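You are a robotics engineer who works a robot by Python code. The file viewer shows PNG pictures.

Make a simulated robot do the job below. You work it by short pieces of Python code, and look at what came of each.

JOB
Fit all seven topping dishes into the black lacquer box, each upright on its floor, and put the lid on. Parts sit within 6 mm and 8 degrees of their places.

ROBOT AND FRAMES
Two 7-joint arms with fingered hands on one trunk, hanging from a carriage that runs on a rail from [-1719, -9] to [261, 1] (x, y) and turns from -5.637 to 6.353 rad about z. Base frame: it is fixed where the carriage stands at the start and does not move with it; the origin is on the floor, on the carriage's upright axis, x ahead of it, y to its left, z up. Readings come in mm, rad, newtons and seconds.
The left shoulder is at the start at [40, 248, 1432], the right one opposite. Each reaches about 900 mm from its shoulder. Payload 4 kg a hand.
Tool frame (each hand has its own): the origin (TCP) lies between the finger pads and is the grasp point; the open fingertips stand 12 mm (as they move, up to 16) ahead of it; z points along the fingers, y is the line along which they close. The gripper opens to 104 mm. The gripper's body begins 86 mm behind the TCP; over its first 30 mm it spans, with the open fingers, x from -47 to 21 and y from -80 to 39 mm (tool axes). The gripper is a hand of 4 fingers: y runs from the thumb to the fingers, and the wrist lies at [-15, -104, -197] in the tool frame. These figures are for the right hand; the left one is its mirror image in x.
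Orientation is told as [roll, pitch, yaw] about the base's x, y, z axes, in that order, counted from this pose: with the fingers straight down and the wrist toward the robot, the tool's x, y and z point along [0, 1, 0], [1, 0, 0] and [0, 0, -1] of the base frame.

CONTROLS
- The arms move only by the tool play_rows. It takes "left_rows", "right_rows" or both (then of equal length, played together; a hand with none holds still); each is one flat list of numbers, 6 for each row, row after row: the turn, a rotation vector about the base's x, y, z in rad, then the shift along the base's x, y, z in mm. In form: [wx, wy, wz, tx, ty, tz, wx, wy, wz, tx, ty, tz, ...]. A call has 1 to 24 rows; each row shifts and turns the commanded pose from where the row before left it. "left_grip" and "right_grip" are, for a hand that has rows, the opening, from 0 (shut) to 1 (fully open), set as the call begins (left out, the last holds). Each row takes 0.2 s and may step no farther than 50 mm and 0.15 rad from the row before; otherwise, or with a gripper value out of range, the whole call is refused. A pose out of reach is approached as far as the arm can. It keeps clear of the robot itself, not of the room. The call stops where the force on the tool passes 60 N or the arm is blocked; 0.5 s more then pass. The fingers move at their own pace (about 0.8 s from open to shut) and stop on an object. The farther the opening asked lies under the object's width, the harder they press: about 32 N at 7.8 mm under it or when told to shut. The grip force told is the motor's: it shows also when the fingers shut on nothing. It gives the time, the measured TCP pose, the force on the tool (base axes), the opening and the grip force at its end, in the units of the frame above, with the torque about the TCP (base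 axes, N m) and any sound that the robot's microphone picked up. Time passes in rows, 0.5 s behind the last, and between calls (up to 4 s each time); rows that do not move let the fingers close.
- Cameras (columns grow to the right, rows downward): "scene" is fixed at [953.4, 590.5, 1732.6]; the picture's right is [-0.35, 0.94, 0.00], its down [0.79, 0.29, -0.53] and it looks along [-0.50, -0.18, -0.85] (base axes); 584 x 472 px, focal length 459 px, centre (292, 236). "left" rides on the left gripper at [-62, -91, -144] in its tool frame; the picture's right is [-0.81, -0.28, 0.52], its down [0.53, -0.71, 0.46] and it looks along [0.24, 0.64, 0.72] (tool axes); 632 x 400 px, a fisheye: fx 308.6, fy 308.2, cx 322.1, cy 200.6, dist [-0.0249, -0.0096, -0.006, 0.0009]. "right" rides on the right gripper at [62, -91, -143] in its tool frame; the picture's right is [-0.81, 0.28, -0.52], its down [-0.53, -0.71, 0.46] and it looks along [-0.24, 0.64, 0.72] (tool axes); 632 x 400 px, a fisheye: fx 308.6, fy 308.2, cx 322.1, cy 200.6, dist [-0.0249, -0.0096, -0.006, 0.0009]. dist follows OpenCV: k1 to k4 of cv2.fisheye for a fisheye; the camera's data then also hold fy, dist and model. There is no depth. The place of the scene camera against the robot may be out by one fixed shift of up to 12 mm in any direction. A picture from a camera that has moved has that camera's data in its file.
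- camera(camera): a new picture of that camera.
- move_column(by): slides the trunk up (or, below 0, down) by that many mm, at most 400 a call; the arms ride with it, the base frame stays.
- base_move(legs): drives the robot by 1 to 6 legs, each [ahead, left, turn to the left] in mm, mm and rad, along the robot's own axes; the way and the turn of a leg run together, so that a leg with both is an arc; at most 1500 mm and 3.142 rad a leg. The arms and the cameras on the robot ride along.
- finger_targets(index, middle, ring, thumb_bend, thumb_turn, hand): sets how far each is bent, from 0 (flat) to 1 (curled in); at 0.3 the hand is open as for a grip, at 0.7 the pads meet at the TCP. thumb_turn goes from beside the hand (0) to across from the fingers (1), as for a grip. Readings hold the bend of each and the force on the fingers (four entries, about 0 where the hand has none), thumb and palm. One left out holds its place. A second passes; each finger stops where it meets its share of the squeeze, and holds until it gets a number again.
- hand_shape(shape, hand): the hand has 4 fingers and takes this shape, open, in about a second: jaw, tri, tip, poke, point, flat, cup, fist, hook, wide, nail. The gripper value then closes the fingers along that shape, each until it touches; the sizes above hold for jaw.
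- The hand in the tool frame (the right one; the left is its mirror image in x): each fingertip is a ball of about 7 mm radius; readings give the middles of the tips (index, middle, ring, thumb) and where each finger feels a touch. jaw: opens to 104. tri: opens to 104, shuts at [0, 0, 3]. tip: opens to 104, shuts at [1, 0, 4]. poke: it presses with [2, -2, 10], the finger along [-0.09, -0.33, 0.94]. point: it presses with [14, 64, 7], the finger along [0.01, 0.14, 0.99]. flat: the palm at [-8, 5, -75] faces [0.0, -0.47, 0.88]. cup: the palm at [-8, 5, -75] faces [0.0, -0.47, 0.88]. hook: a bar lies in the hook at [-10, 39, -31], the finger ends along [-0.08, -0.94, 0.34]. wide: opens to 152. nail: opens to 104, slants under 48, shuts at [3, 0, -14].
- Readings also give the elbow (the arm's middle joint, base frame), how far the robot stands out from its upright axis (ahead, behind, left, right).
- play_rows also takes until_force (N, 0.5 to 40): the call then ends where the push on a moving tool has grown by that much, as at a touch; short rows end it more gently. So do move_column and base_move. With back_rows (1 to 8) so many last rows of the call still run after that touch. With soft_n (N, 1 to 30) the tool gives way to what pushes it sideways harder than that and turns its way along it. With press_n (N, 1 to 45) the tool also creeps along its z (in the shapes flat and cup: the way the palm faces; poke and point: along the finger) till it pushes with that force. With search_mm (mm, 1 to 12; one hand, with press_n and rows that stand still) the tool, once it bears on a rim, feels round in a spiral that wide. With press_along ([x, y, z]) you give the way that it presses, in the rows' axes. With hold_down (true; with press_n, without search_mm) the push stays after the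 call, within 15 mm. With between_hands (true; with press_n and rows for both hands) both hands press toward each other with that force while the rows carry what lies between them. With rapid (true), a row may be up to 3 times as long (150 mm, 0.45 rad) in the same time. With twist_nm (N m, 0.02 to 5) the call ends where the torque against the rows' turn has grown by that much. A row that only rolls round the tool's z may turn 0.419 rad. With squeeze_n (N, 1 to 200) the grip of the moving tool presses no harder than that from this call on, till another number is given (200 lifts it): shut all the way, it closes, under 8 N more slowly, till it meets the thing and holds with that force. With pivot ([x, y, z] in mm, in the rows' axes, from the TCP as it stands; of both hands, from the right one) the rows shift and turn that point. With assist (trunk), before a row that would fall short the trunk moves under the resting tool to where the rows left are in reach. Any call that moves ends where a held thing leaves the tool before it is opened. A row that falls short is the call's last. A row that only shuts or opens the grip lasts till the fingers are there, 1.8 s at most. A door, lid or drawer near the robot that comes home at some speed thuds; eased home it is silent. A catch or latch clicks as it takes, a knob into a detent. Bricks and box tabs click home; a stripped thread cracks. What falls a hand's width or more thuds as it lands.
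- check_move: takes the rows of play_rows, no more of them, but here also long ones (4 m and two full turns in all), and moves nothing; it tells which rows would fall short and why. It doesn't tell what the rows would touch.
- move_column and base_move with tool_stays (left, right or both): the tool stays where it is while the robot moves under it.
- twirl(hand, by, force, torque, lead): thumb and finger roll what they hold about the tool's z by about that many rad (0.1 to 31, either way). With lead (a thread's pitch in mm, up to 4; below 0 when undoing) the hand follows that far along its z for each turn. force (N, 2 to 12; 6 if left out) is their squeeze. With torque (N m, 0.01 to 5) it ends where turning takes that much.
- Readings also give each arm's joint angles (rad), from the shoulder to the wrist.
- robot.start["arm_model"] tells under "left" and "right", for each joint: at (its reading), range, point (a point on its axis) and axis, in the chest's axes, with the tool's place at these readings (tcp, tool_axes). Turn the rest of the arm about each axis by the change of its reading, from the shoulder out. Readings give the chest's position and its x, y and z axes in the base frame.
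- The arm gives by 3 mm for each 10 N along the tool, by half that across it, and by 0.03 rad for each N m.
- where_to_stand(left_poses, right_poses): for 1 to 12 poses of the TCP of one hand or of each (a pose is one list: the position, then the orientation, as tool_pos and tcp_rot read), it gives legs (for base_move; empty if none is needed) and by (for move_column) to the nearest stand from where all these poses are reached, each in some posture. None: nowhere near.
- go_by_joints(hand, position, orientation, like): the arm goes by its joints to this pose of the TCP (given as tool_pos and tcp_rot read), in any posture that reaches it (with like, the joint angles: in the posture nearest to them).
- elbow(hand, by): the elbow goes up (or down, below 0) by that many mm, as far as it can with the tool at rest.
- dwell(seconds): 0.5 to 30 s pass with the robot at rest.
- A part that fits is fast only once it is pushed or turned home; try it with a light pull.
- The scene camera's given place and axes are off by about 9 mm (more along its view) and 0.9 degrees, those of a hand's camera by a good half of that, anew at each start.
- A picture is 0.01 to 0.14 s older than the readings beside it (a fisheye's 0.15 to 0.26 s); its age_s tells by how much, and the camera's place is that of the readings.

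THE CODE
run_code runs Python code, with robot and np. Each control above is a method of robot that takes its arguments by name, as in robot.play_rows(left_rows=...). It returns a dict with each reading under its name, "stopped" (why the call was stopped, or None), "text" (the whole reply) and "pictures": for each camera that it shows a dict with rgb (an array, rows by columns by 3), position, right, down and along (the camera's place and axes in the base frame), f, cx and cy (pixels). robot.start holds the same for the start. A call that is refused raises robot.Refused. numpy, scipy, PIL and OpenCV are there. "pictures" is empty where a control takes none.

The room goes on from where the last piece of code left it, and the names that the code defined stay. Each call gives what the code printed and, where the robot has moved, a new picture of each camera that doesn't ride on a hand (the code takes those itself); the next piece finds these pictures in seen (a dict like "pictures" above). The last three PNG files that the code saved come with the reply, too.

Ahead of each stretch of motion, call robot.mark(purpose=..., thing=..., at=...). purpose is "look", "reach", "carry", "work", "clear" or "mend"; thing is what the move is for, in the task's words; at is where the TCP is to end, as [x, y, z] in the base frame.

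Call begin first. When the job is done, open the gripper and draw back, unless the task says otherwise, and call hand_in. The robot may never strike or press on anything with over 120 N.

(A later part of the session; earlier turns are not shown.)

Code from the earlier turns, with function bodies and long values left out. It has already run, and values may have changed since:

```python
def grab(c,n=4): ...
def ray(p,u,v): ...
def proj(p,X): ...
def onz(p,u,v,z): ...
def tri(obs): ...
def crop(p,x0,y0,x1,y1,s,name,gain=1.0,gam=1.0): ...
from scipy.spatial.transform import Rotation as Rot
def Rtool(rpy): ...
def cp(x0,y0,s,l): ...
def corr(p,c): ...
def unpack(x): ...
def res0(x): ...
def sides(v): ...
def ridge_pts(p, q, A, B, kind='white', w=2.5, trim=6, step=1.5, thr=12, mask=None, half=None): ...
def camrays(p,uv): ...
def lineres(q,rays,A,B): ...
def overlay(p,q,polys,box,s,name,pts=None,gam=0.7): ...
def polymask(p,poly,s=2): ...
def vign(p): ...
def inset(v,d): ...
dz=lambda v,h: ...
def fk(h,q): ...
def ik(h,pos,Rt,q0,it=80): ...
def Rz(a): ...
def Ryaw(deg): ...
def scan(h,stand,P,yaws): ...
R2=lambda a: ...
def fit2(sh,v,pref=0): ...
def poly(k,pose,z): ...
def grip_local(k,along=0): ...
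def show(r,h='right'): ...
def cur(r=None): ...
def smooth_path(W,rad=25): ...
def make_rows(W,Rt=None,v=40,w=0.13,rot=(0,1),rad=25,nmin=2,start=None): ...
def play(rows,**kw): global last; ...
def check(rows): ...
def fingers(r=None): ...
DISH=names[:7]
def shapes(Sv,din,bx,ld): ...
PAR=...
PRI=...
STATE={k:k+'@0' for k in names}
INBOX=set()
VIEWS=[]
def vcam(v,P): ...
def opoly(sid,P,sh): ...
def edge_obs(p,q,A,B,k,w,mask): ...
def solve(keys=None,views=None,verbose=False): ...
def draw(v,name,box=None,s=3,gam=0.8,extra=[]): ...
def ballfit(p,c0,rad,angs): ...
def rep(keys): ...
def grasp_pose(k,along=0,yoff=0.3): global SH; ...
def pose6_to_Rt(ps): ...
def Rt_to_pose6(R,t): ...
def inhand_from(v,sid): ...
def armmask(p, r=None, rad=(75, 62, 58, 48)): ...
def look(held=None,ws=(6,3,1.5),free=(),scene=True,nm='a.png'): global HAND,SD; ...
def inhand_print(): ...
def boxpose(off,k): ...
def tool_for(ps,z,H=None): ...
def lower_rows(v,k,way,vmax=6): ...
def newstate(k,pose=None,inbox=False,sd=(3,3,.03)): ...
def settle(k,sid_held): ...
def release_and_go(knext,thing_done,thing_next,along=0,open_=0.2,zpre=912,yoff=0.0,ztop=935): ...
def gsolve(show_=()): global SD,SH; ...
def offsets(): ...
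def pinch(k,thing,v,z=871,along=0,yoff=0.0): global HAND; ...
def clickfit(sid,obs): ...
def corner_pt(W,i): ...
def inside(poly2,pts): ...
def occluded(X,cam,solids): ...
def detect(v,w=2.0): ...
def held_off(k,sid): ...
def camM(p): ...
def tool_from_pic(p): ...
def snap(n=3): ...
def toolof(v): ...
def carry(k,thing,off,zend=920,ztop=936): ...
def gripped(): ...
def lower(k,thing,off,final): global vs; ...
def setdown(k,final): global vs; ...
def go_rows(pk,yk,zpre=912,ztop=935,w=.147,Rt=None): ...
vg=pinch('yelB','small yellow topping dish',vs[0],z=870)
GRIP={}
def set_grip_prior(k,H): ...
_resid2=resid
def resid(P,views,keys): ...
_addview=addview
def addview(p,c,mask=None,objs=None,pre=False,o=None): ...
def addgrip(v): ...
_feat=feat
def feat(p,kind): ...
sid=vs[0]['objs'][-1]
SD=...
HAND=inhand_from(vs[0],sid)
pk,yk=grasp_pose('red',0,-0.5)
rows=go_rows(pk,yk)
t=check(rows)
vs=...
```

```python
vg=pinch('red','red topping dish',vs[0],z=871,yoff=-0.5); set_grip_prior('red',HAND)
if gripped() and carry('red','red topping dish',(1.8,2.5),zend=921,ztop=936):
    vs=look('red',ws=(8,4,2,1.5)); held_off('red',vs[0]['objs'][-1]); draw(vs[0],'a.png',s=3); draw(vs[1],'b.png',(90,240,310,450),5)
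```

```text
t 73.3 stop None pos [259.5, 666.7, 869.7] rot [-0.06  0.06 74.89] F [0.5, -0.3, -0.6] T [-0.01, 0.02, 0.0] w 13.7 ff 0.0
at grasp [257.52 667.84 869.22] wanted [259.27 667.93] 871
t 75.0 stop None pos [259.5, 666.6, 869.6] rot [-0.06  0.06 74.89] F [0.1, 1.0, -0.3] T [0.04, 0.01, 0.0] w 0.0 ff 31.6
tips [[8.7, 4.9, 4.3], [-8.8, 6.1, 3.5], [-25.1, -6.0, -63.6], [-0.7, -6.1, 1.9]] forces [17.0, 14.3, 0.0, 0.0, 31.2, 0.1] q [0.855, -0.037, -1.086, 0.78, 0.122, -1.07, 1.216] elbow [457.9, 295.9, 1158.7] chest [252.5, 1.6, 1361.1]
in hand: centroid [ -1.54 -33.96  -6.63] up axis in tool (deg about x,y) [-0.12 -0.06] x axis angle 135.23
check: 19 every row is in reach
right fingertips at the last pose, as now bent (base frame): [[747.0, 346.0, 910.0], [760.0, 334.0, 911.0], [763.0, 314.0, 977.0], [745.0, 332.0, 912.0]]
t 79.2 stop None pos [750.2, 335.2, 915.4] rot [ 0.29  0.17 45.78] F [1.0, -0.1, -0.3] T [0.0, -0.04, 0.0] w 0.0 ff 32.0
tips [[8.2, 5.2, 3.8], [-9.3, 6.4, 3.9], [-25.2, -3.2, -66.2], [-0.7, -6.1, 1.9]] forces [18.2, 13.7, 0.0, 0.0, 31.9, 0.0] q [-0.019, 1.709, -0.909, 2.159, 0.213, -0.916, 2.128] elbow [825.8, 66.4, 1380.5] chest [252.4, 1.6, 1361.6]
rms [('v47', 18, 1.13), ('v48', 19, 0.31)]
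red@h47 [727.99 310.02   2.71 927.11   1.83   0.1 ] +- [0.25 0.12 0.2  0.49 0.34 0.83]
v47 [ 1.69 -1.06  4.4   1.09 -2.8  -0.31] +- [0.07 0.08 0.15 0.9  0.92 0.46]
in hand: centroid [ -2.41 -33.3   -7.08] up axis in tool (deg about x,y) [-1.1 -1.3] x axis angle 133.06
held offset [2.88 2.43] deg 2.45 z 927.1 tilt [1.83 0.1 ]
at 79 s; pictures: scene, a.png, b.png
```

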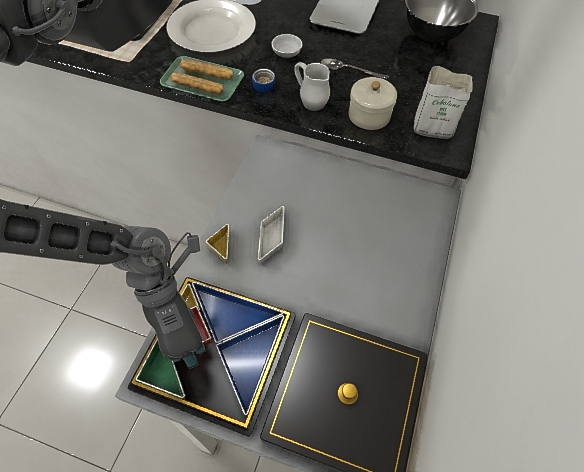

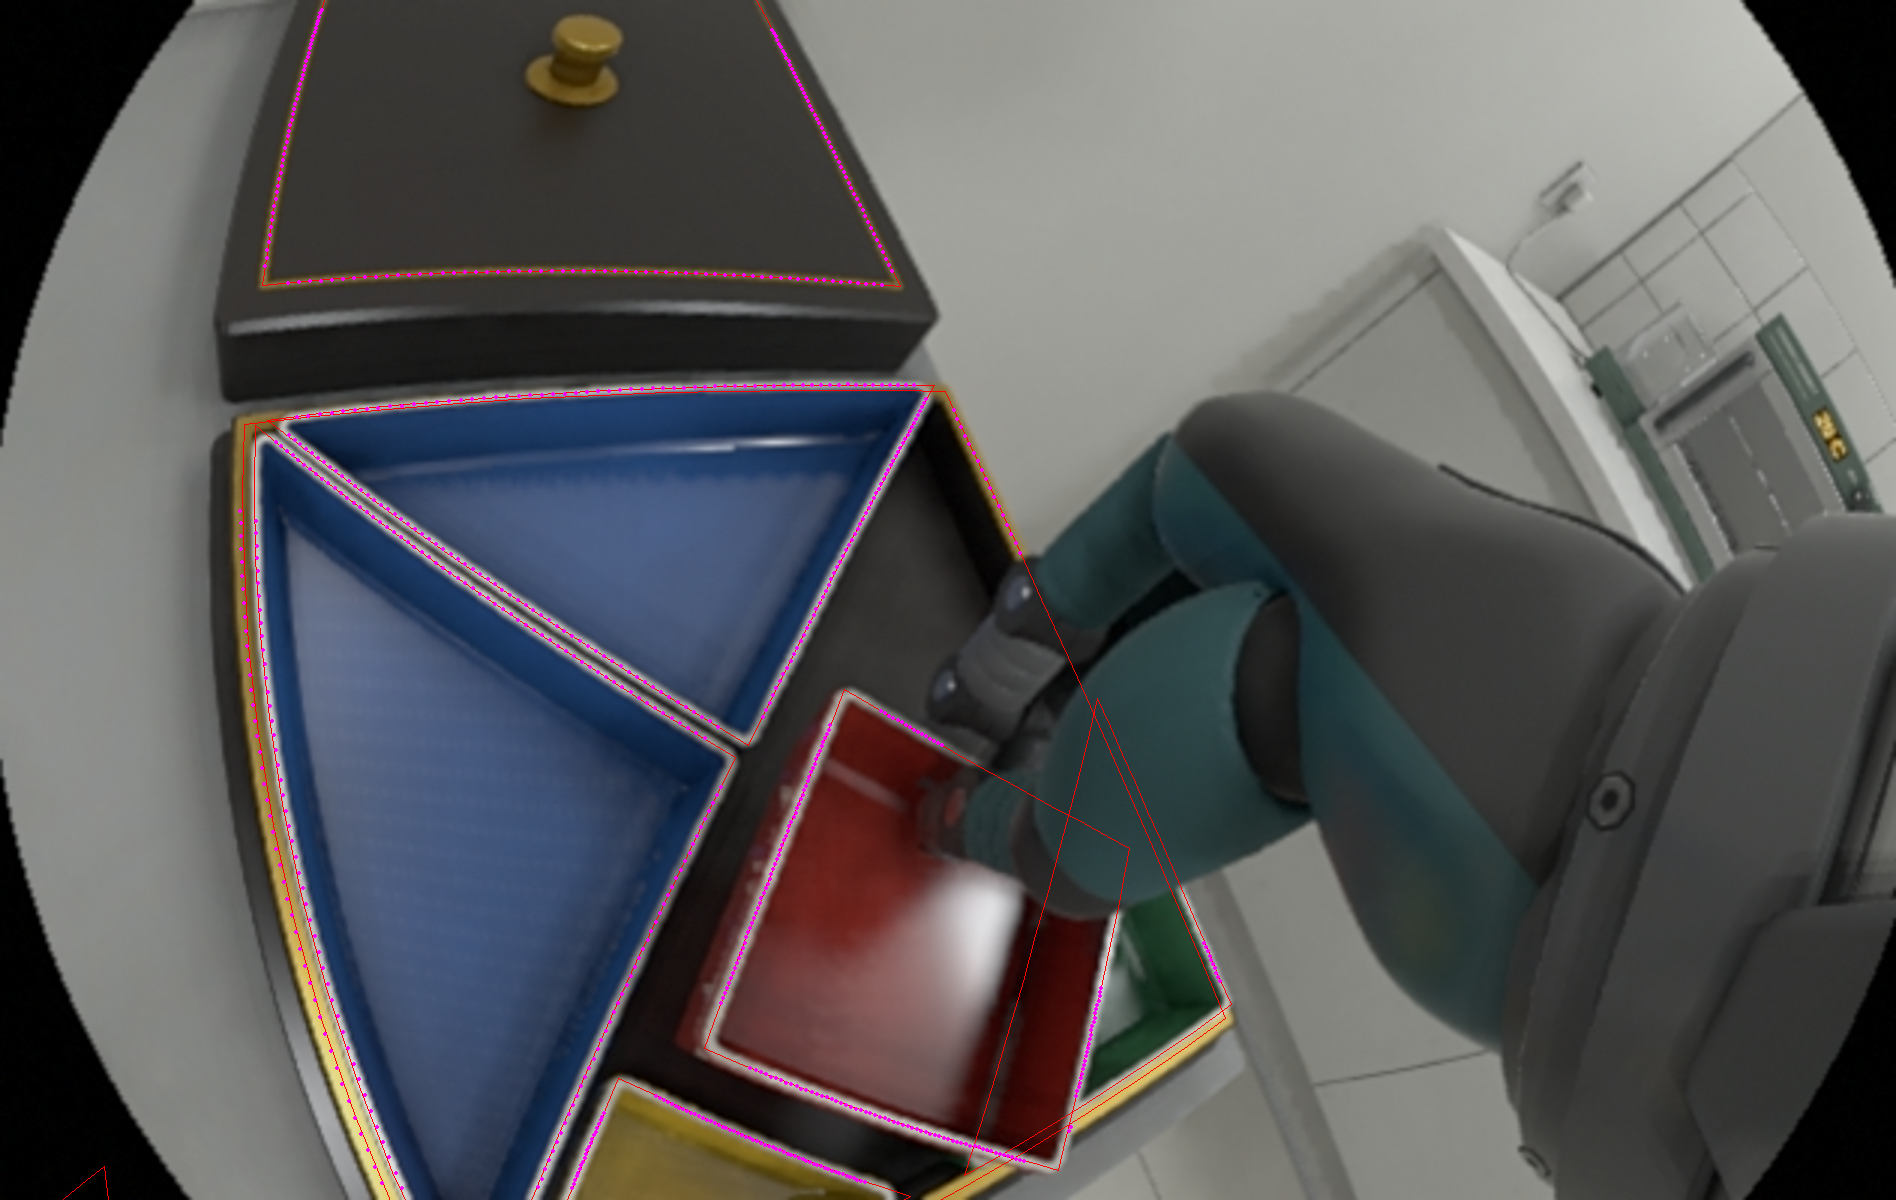

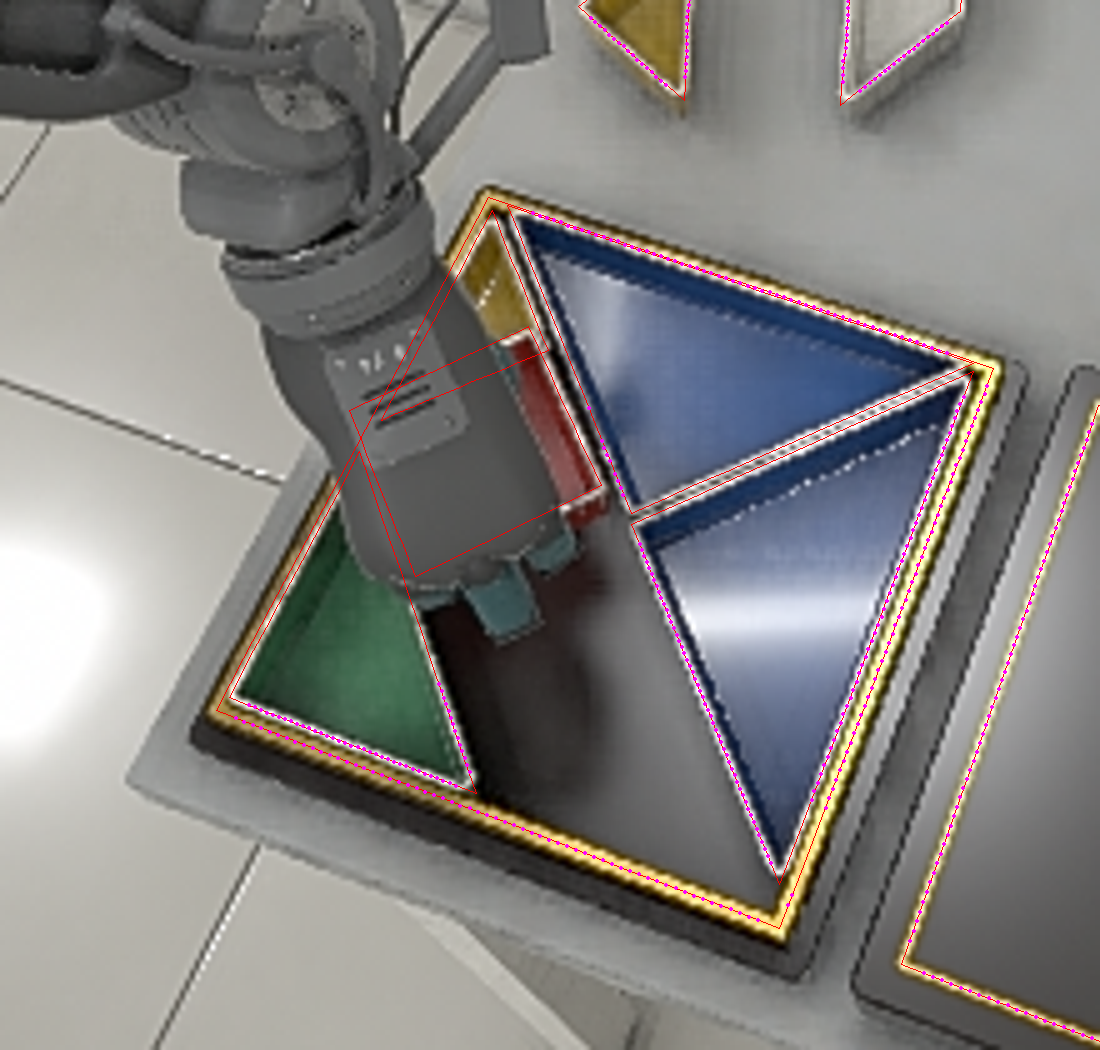

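```python
def refine(vs,k=None,first=20):
    global SD,HAND
    vv=[v for v in VIEWS[first:]]
    keys=[STATE[d] for d in DISH if STATE[d] in INBOX]+[v['id'] for v in vv if v['c']=='R']+sorted({s_ for v in vv for s_ in v['objs'] if '@h' in s_})
    SD=solve(keys,vv); detect(vs[0],1.5); SD=solve([vs[0]['id']]+([vs[0]['objs'][-1]] if k else []),vs,verbose=True); offsets()
    if k: HAND=inhand_from(vs[0],vs[0]['objs'][-1]); inhand_print(); held_off(k,vs[0]['objs'][-1])
refine(vs,'red')
q=vcam(vs[0],PAR); sh=shapes(*PAR['shape'])
print([(o['sid'],o['i'],np.round(lineres(q,o['rays'],opoly(o['sid'],PAR,sh)[o['i']],np.roll(opoly(o['sid'],PAR,sh),-1,0)[o['i']]),1).tolist()) for o in vs[0]['obs']])
if lower('red','red topping dish',(1.8,2.5),(-1.4,-0.7)): setdown('red',(-1.4,-0.7))
```

```text
rms [('v47', 18, 0.98), ('v48', 19, 0.32)]
   green offset [ 2.17 -1.31] deg -0.14
   blueA offset [-2.54  2.35] deg 0.03
   yelB offset [-1.87  0.35] deg -0.01
   blueB offset [-1.96  1.52] deg 0.54
in hand: centroid [ -2.41 -33.3   -7.08] up axis in tool (deg about x,y) [-1.1 -1.3] x axis angle 133.06
held offset [2.75 2.39] deg 2.42 z 927.3 tilt [1.82 0.1 ]
[('green@35', 2, [-0.3, -0.1]), ('blueA@15', 0, [-0.4, -0.7]), ('blueA@15', 1, [0.2, 0.0]), ('blueA@15', 2, [0.1, 0.0]), ('yelB@44', 1, [-0.1, -0.0]), ('yelB@44', 2, [0.0, 0.0]), ('blueB@26', 0, [-0.0, -0.1]), ('blueB@26', 1, [-0.3, 0.0]), ('blueB@26', 2, [-0.0, -0.0]), ('box@13', 1, [-0.1, -0.2]), ('box@13', 3, [0.9, 0.4]), ('lid@0', 0, [-0.0, -0.1]), ('lid@0', 1, [-0.2, -0.1]), ('lid@0', 3, [-0.0, 0.0]), ('red@h47', 0, [0.0, 0.0]), ('red@h47', 1, [0.1, -0.0]), ('red@h47', 2, [0.1, -0.1]), ('red@h47', 3, [0.1, 0.1])]
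t 81.2 stop None pos [749.4, 335.1, 877.5] rot [-1.15  1.2  43.26] F [-0.3, 0.3, -0.4] T [0.01, -0.03, 0.01] w 0.0 ff 31.7
tips [[8.2, 5.2, 3.8], [-9.3, 6.4, 3.9], [-25.2, -3.2, -66.2], [-0.7, -6.1, 1.9]] forces [18.3, 13.6, 0.1, 0.1, 32.3, 0.1] q [-0.028, 1.574, -0.901, 2.061, 0.216, -0.963, 2.073] elbow [823.9, 69.1, 1339.3] chest [252.5, 1.5, 1361.6]
rms [('v49', 20, 1.16), ('v50', 18, 0.32)]
red@h49 [726.88 310.65  -0.09 886.76   0.02   0.16] +- [0.23 0.11 0.2  0.44 0.28 0.78]
v49 [-0.54 -1.06  0.57  0.54  0.3   0.85] +- [0.05 0.06 0.09 0.69 0.76 0.43]
in hand: centroid [ -2.3  -33.35  -7.2 ] up axis in tool (deg about x,y) [-1.24 -1.02] x axis angle 133.35
held offset [1.78 3.06] deg -0.36 z 886.8 tilt [0.02 0.16]
t 82.5 stop stopped in row 4 (right hand): the force on the tool changed by as much as was asked; the commanded pose now lies on the row's line, as far along as the tool got pos [747.7, 332.1, 878.3] rot [-1.15  1.2  43.26] F [0.2, 0.1, 1.0] T [0.03, -0.01, 0.01] w 0.0 ff 32.4
tips [[8.2, 5.2, 3.8], [-9.3, 6.4, 3.9], [-25.2, -3.2, -66.2], [-0.7, -6.1, 1.9]] forces [17.9, 13.7, 0.0, 0.0, 31.0, 0.0] q [-0.033, 1.578, -0.904, 2.073, 0.208, -0.969, 2.087] elbow [826.9, 64.8, 1334.8] chest [252.6, 1.7, 1361.6]
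rms [('v51', 19, 1.18), ('v52', 19, 0.31)]
red@h51 [724.8  307.44  -0.11 885.52  -0.04   0.34] +- [0.23 0.11 0.2  0.44 0.28 0.77]
v51 [-0.59  0.33 -1.03  0.38 -2.25  2.08] +- [0.05 0.06 0.1  0.75 0.8  0.42]
in hand: centroid [ -2.32 -33.31  -7.44] up axis in tool (deg about x,y) [-1.34 -0.86] x axis angle 133.31
held offset [-0.32 -0.14] deg -0.37 z 885.5 tilt [-0.04  0.34]
at 83 s; pictures: scene, a.png, b.png
```

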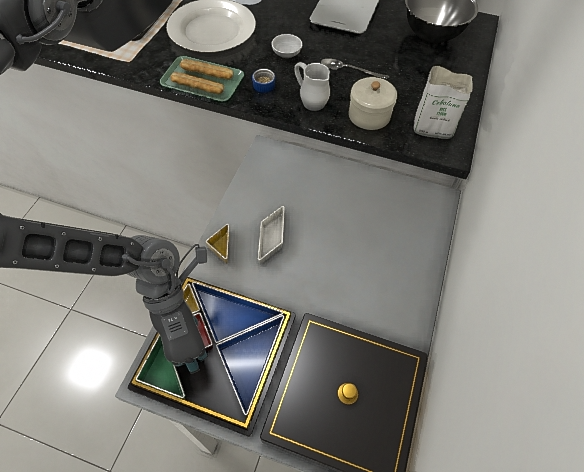

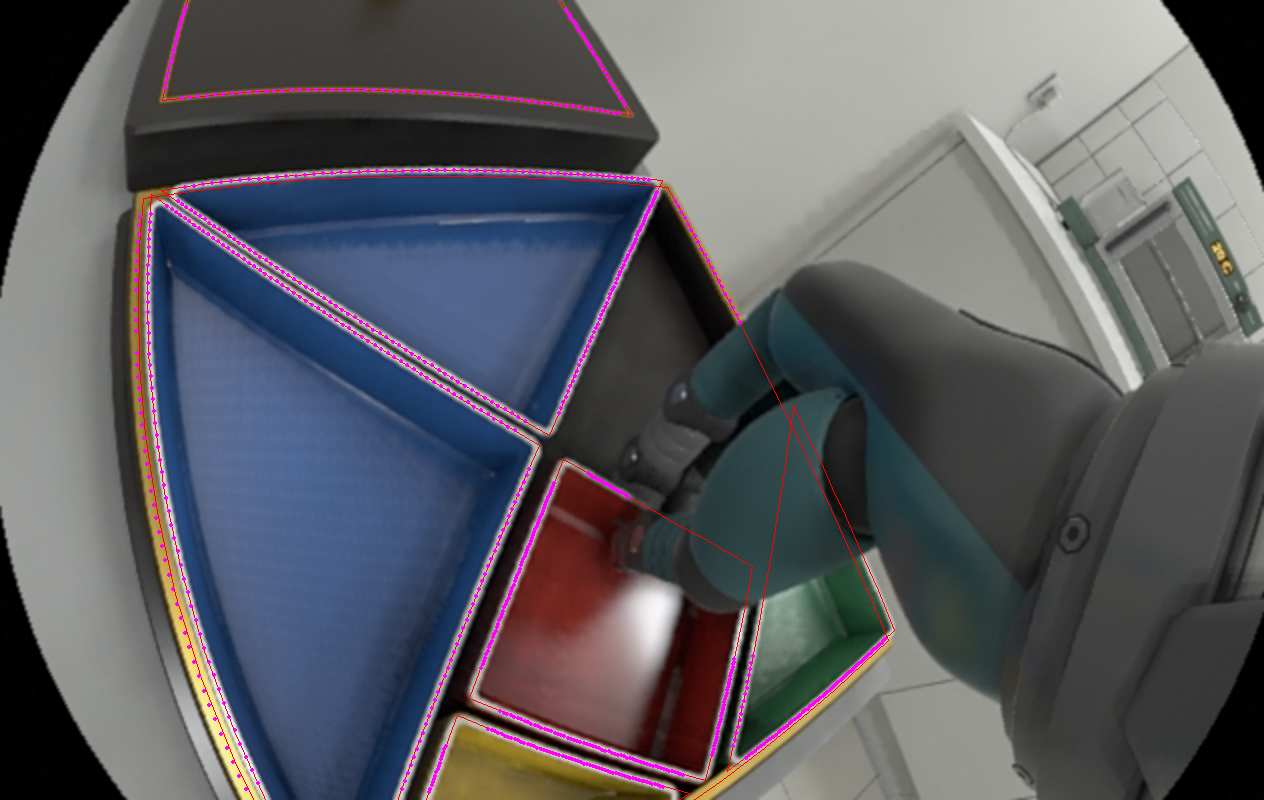

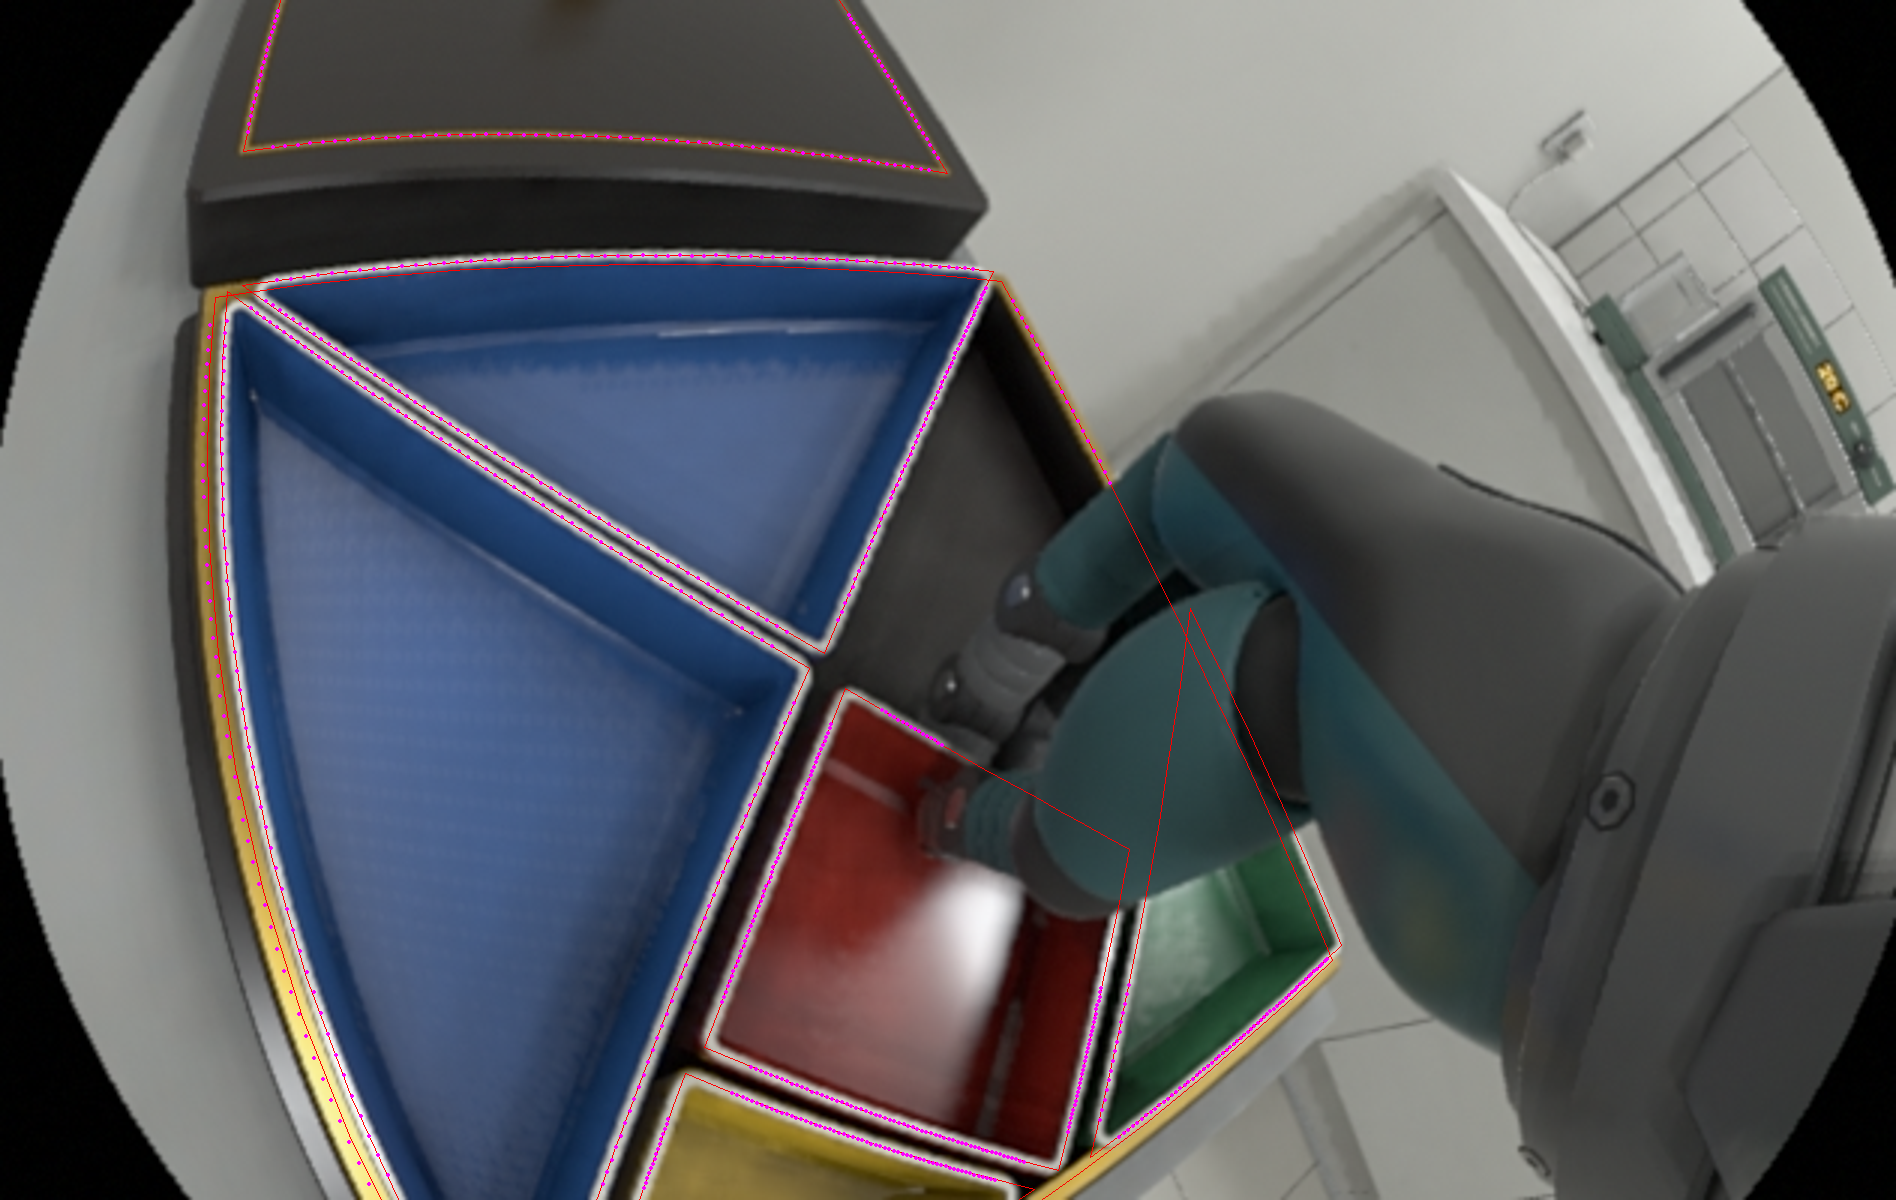

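```python
settle('red',vs[0]['objs'][-1])
pk,yk=grasp_pose('yelA',0,-0.5); rows=go_rows(pk,yk,ztop=928); print(pk,yk,len(rows)); t=check(rows)
if 'every row' in t and len(rows)<=24:
    robot.mark(purpose='reach',thing='second small yellow topping dish',at=[float(pk[0]),float(pk[1]),871])
    play(rows,right_grip=0.12); fingers()
    vs=look(None,ws=(5,2.5,1.5),free=['red']); draw(vs[1],'b.png',(110,240,330,450),5); offsets()
```

```text
[502.57 287.96] 111.45793796886231 13
check: 13 every row is in reach
right fingertips at the last pose, as now bent (base frame): [[492.0, 289.0, 907.0], [508.0, 297.0, 908.0], [525.0, 293.0, 977.0], [503.0, 282.0, 909.0]]
t 86.2 stop None pos [502.9, 286.8, 910.3] rot [  0.06  -0.17 111.9 ] F [0.5, 0.9, -0.1] T [-0.03, -0.03, 0.02] w 13.7 ff 0.0
tips [[9.2, 14.3, 3.9], [-9.4, 12.7, 3.5], [-25.8, -7.4, -54.7], [-0.6, -13.2, 3.0]] forces [0.0, 0.1, 0.0, 0.0, 0.1, 0.0] q [-0.093, 1.457, -0.927, 2.412, -0.073, -0.709, 1.244] elbow [818.6, 61.3, 1299.1] chest [252.6, 1.5, 1361.6]
rms [('v53', 11, 0.81), ('v54', 21, 0.35)]
red@53 [724.35 307.19   0.57] +- [0.26 0.27 0.42]
v53 [ 0.24 -0.12  2.76  0.62 -1.6  -5.44] +- [0.14 0.15 0.26 1.37 1.09 0.9 ]
   green offset [ 2.17 -1.31] deg -0.14
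   blueA offset [-2.54  2.35] deg 0.03
   red offset [-0.77 -0.39] deg 0.31
   yelB offset [-1.87  0.35] deg -0.01
   blueB offset [-1.96  1.52] deg 0.54
at 86 s; pictures: scene, a.png, b.png
```

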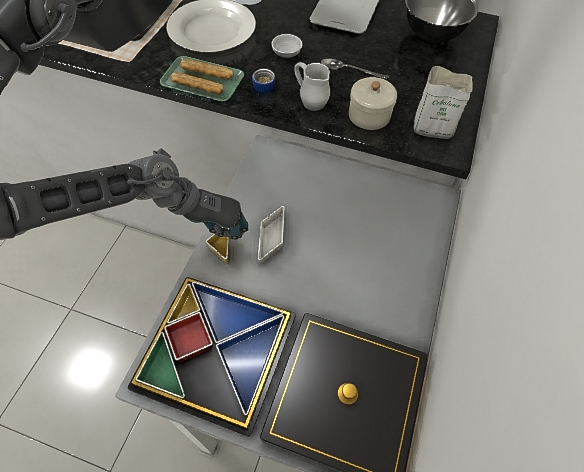

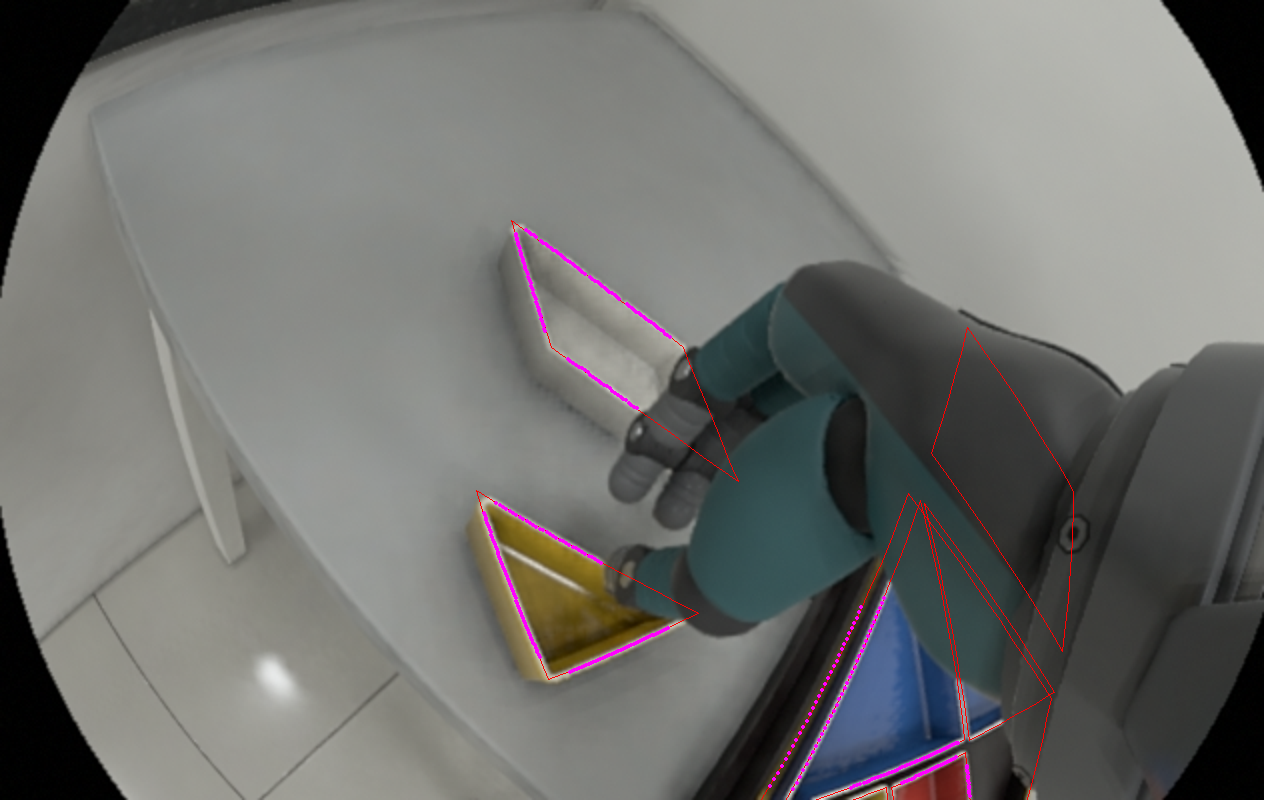

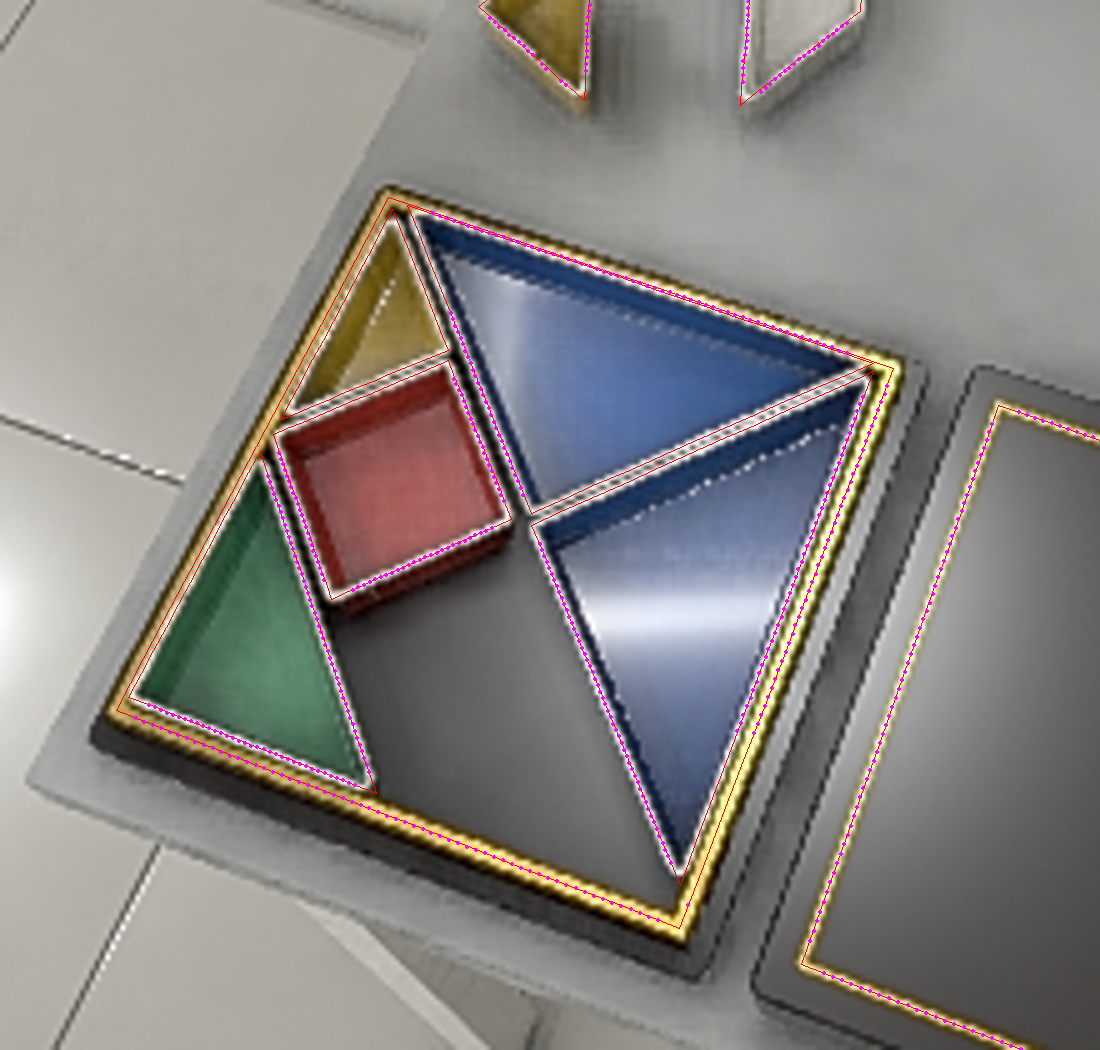

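```python
vg=pinch('yelA','second small yellow topping dish',vs[0],z=872.5,yoff=-0.5); set_grip_prior('yelA',HAND)
if gripped() and carry('yelA','second small yellow topping dish',(2.5,1.3),zend=920,ztop=932):
    vs=look('yelA',ws=(8,4,2,1.5)); held_off('yelA',vs[0]['objs'][-1]); draw(vs[0],'a.png',s=3); draw(vs[1],'b.png',(90,240,310,450),5)
```

```text
t 87.3 stop None pos [502.2, 286.9, 869.5] rot [  0.11  -0.11 111.78] F [-0.1, -0.5, 0.0] T [-0.04, 0.0, 0.0] w 13.7 ff 0.1
at grasp [501.96 287.43 870.45] wanted [502.57 287.96] 872.5
t 88.8 stop None pos [502.1, 286.9, 869.6] rot [  0.11  -0.11 111.78] F [0.2, 0.0, 0.7] T [0.0, 0.0, 0.01] w 0.0 ff 32.4
tips [[7.8, 4.8, 3.6], [-8.4, 5.7, 2.7], [-25.5, -7.5, -60.5], [-0.1, -7.2, 1.8]] forces [15.3, 13.7, 0.0, 0.0, 28.8, 0.0] q [-0.112, 1.347, -0.948, 2.29, -0.134, -0.672, 1.225] elbow [811.0, 53.6, 1266.9] chest [252.5, 1.6, 1361.6]
in hand: centroid [ -0.69 -14.61  -5.47] up axis in tool (deg about x,y) [0.04 0.11] x axis angle 90.26
check: 19 every row is in reach
right fingertips at the last pose, as now bent (base frame): [[781.0, 372.0, 911.0], [783.0, 355.0, 912.0], [770.0, 339.0, 976.0], [769.0, 364.0, 913.0]]
t 93.1 stop None pos [775.9, 362.4, 917.1] rot [-0.23  0.06  0.52] F [0.0, -0.2, -0.4] T [0.01, -0.01, 0.0] w 0.0 ff 32.1
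tips [[10.5, 4.2, 3.7], [-8.4, 5.7, 2.7], [-25.1, -4.1, -65.3], [-0.1, -7.2, 1.8]] forces [16.0, 14.2, 0.0, 0.0, 30.1, 0.0] q [0.045, 1.391, -0.658, 1.963, 0.597, -1.496, 2.285] elbow [817.0, 75.9, 1287.3] chest [252.5, 1.6, 1361.6]
rms [('v56', 17, 0.84), ('v57', 15, 0.38)]
yelA@h56 [761.49 361.57   2.31 924.88  -1.57   3.01] +- [0.42 0.4  0.92 0.82 1.52 1.66]
v56 [-0.82 -0.77  1.23 -0.77  0.77  0.74] +- [0.09 0.07 0.1  0.78 1.15 0.62]
in hand: centroid [ -1.69 -14.15  -7.9 ] up axis in tool (deg about x,y) [1.25 2.89] x axis angle 88.17
held offset [1.62 1.33] deg 2.05 z 924.9 tilt [-1.57  3.01]
at 93 s; pictures: scene, a.png, b.png
```

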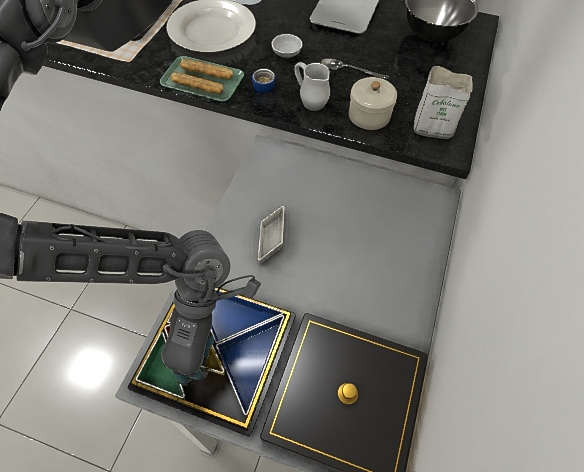

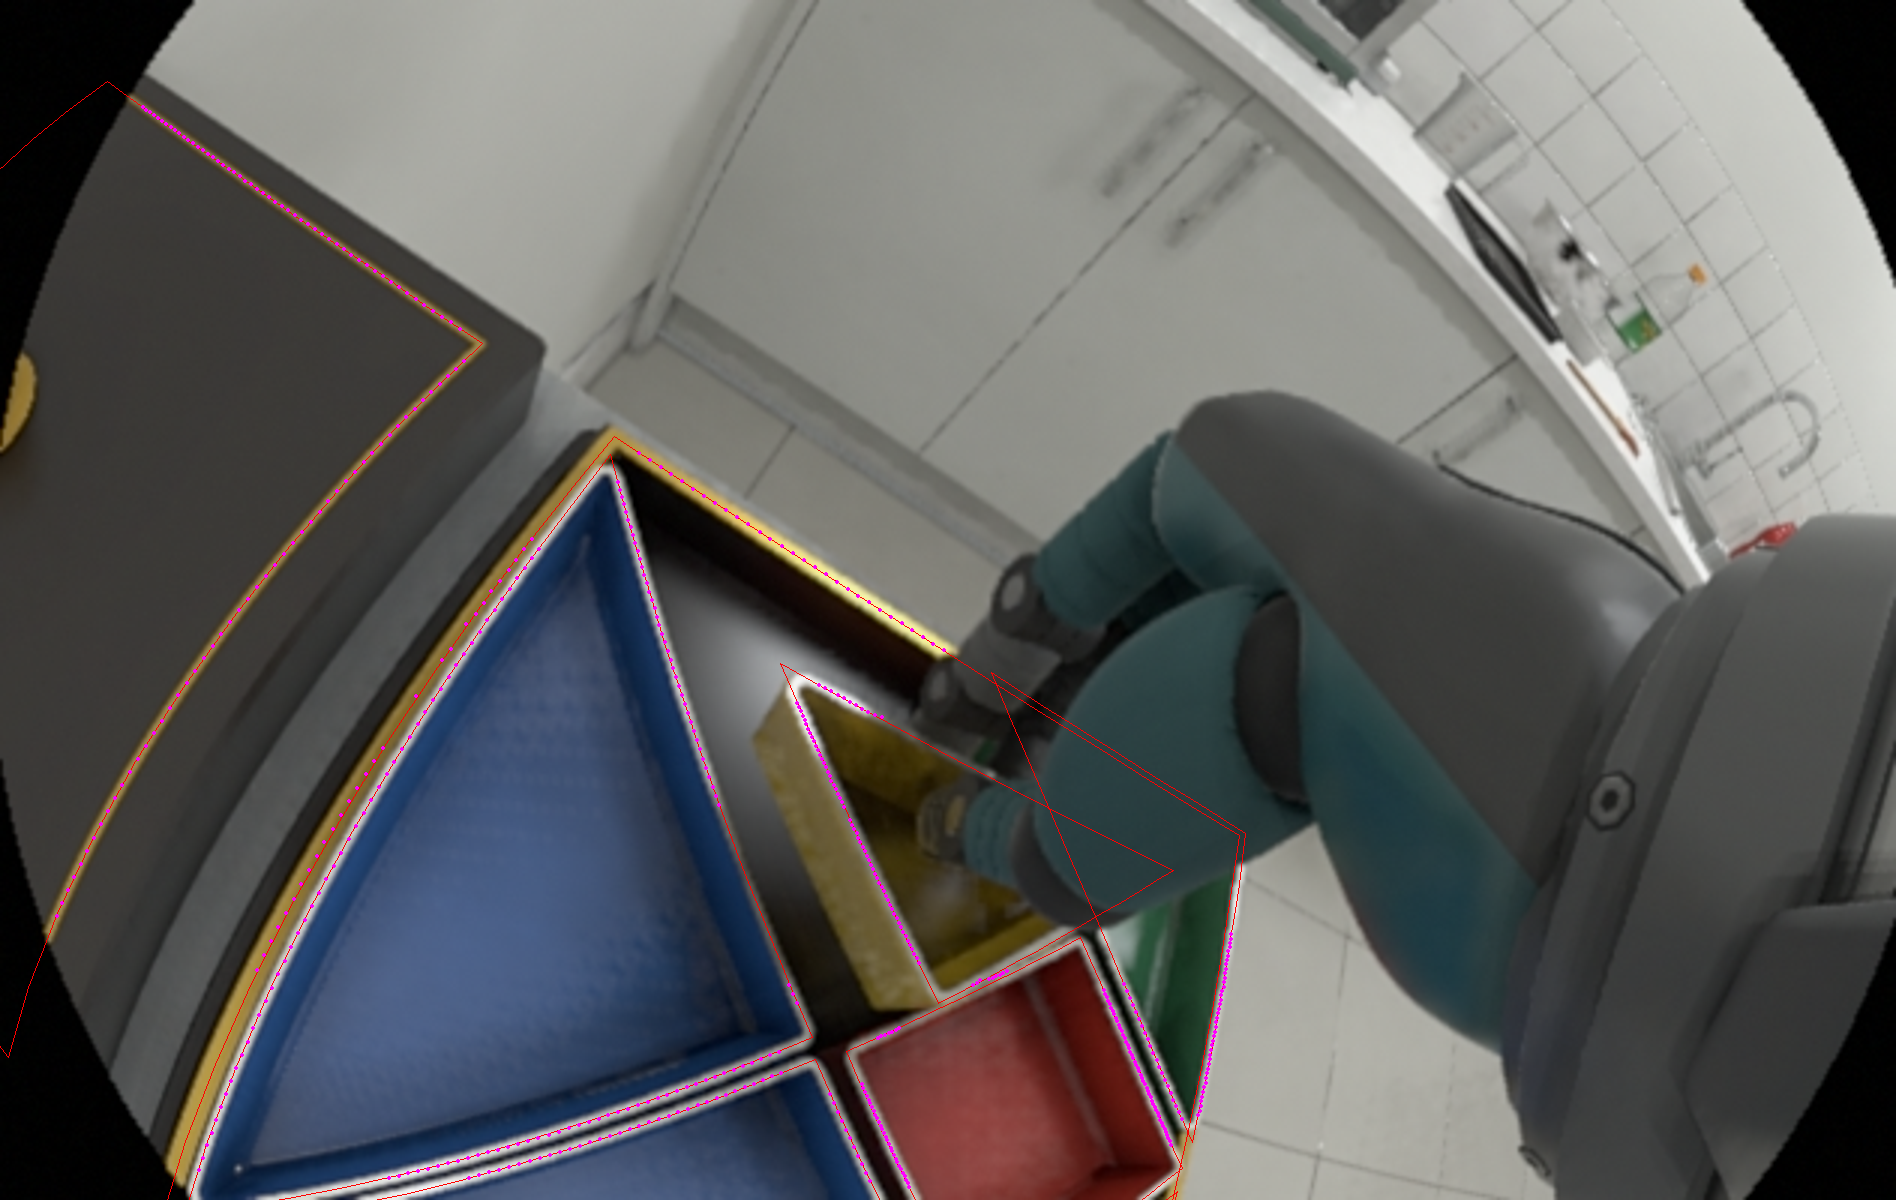

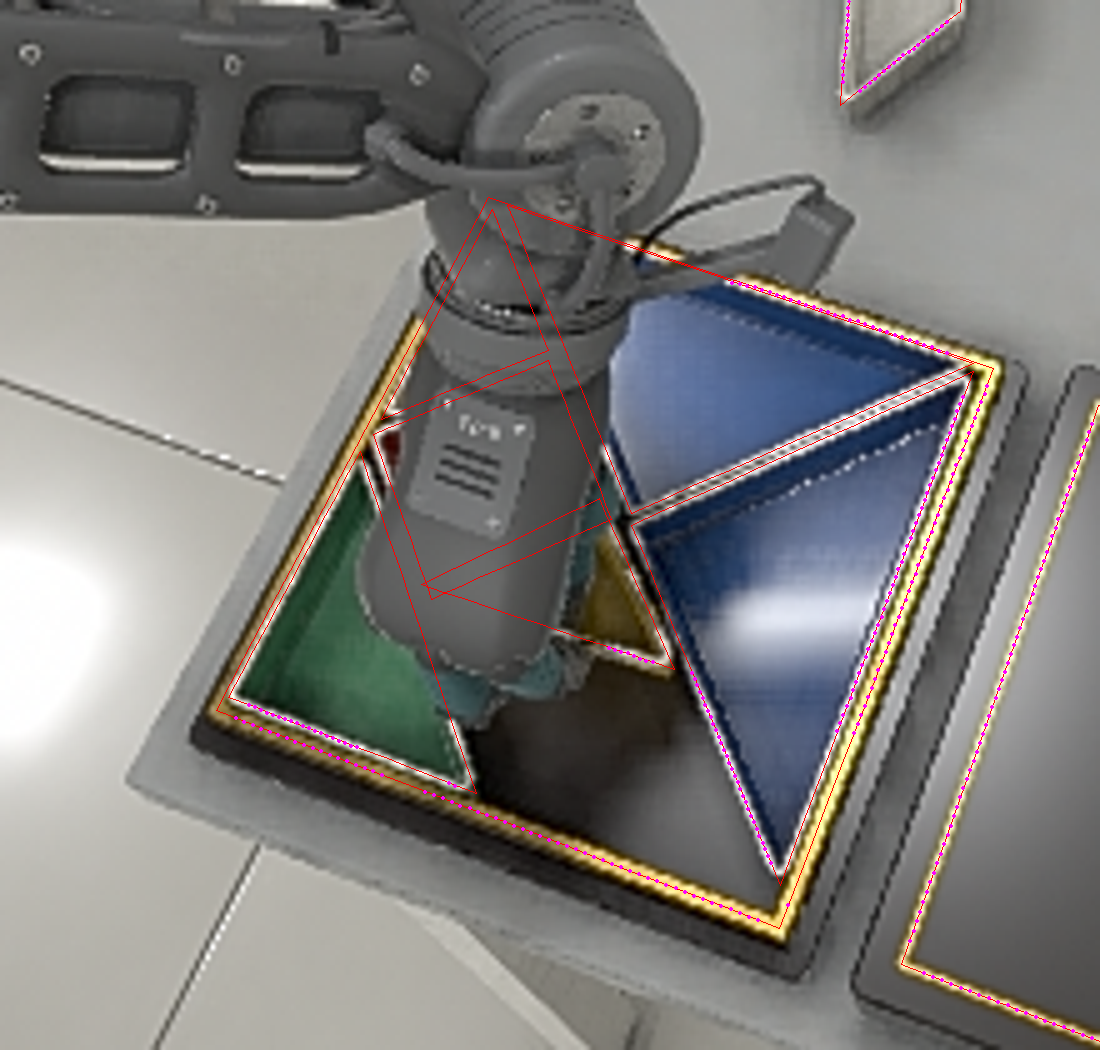

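```python
if lower('yelA','second small yellow topping dish',(3,1.3),(-3.0,1.2)): setdown('yelA',(-3.0,1.2))
```

```text
t 95.2 stop None pos [778.0, 363.3, 882.6] rot [ 1.38 -3.21 -1.43] F [0.6, 0.7, 0.0] T [-0.03, 0.0, 0.03] w 0.0 ff 32.3
tips [[8.4, 6.1, 4.0], [-8.4, 5.7, 2.7], [-25.1, -4.1, -65.3], [-0.1, -7.2, 1.8]] forces [15.8, 13.9, 0.0, 0.1, 29.6, 0.0] q [0.047, 1.276, -0.698, 1.881, 0.459, -1.522, 2.332] elbow [803.3, 76.1, 1247.0] chest [252.5, 1.6, 1361.6]
rms [('v58', 17, 0.76), ('v59', 15, 0.41)]
yelA@h58 [763.54 362.07   1.41 888.04   1.57  -0.6 ] +- [0.39 0.4  0.84 0.68 1.34 1.71]
v58 [-0.23 -0.12 -0.72 -2.14  0.4  -0.27] +- [0.07 0.05 0.08 0.68 1.04 0.65]
in hand: centroid [ -1.57 -13.86  -7.28] up axis in tool (deg about x,y) [-0.21  2.47] x axis angle 87.19
held offset [3.67 1.83] deg 1.15 z 888.0 tilt [ 1.57 -0.6 ]
t 96.8 stop stopped in row 6 (right hand): the force on the tool changed by as much as was asked; the commanded pose now lies on the row's line, as far along as the tool got pos [771.6, 363.4, 878.1] rot [ 0.06 -2.35 -2.41] F [-0.1, -0.5, 0.0] T [-0.02, 0.0, 0.01] w 0.0 ff 31.8
tips [[8.4, 6.1, 4.0], [-8.4, 5.7, 2.7], [-25.1, -4.1, -65.3], [-0.9, -7.3, 1.7]] forces [15.8, 14.0, 0.0, 0.1, 30.1, 0.1] q [0.065, 1.246, -0.696, 1.866, 0.475, -1.553, 2.313] elbow [799.5, 76.9, 1240.3] chest [252.6, 1.6, 1361.6]
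rms [('v60', 19, 0.87), ('v61', 15, 0.3)]
yelA@h60 [757.83 362.3   -0.09 884.86   1.03   0.75] +- [0.39 0.41 0.86 0.68 1.3  1.61]
v60 [-1.1  -1.72  0.09 -1.5   0.58  0.28] +- [0.06 0.05 0.07 0.62 1.01 0.58]
in hand: centroid [ -1.89 -13.59  -7.27] up axis in tool (deg about x,y) [-0.97  3.14] x axis angle 87.56
held offset [-2.03  2.08] deg -0.35 z 884.9 tilt [1.03 0.75]
at 97 s; pictures: scene, a.png, b.png
```

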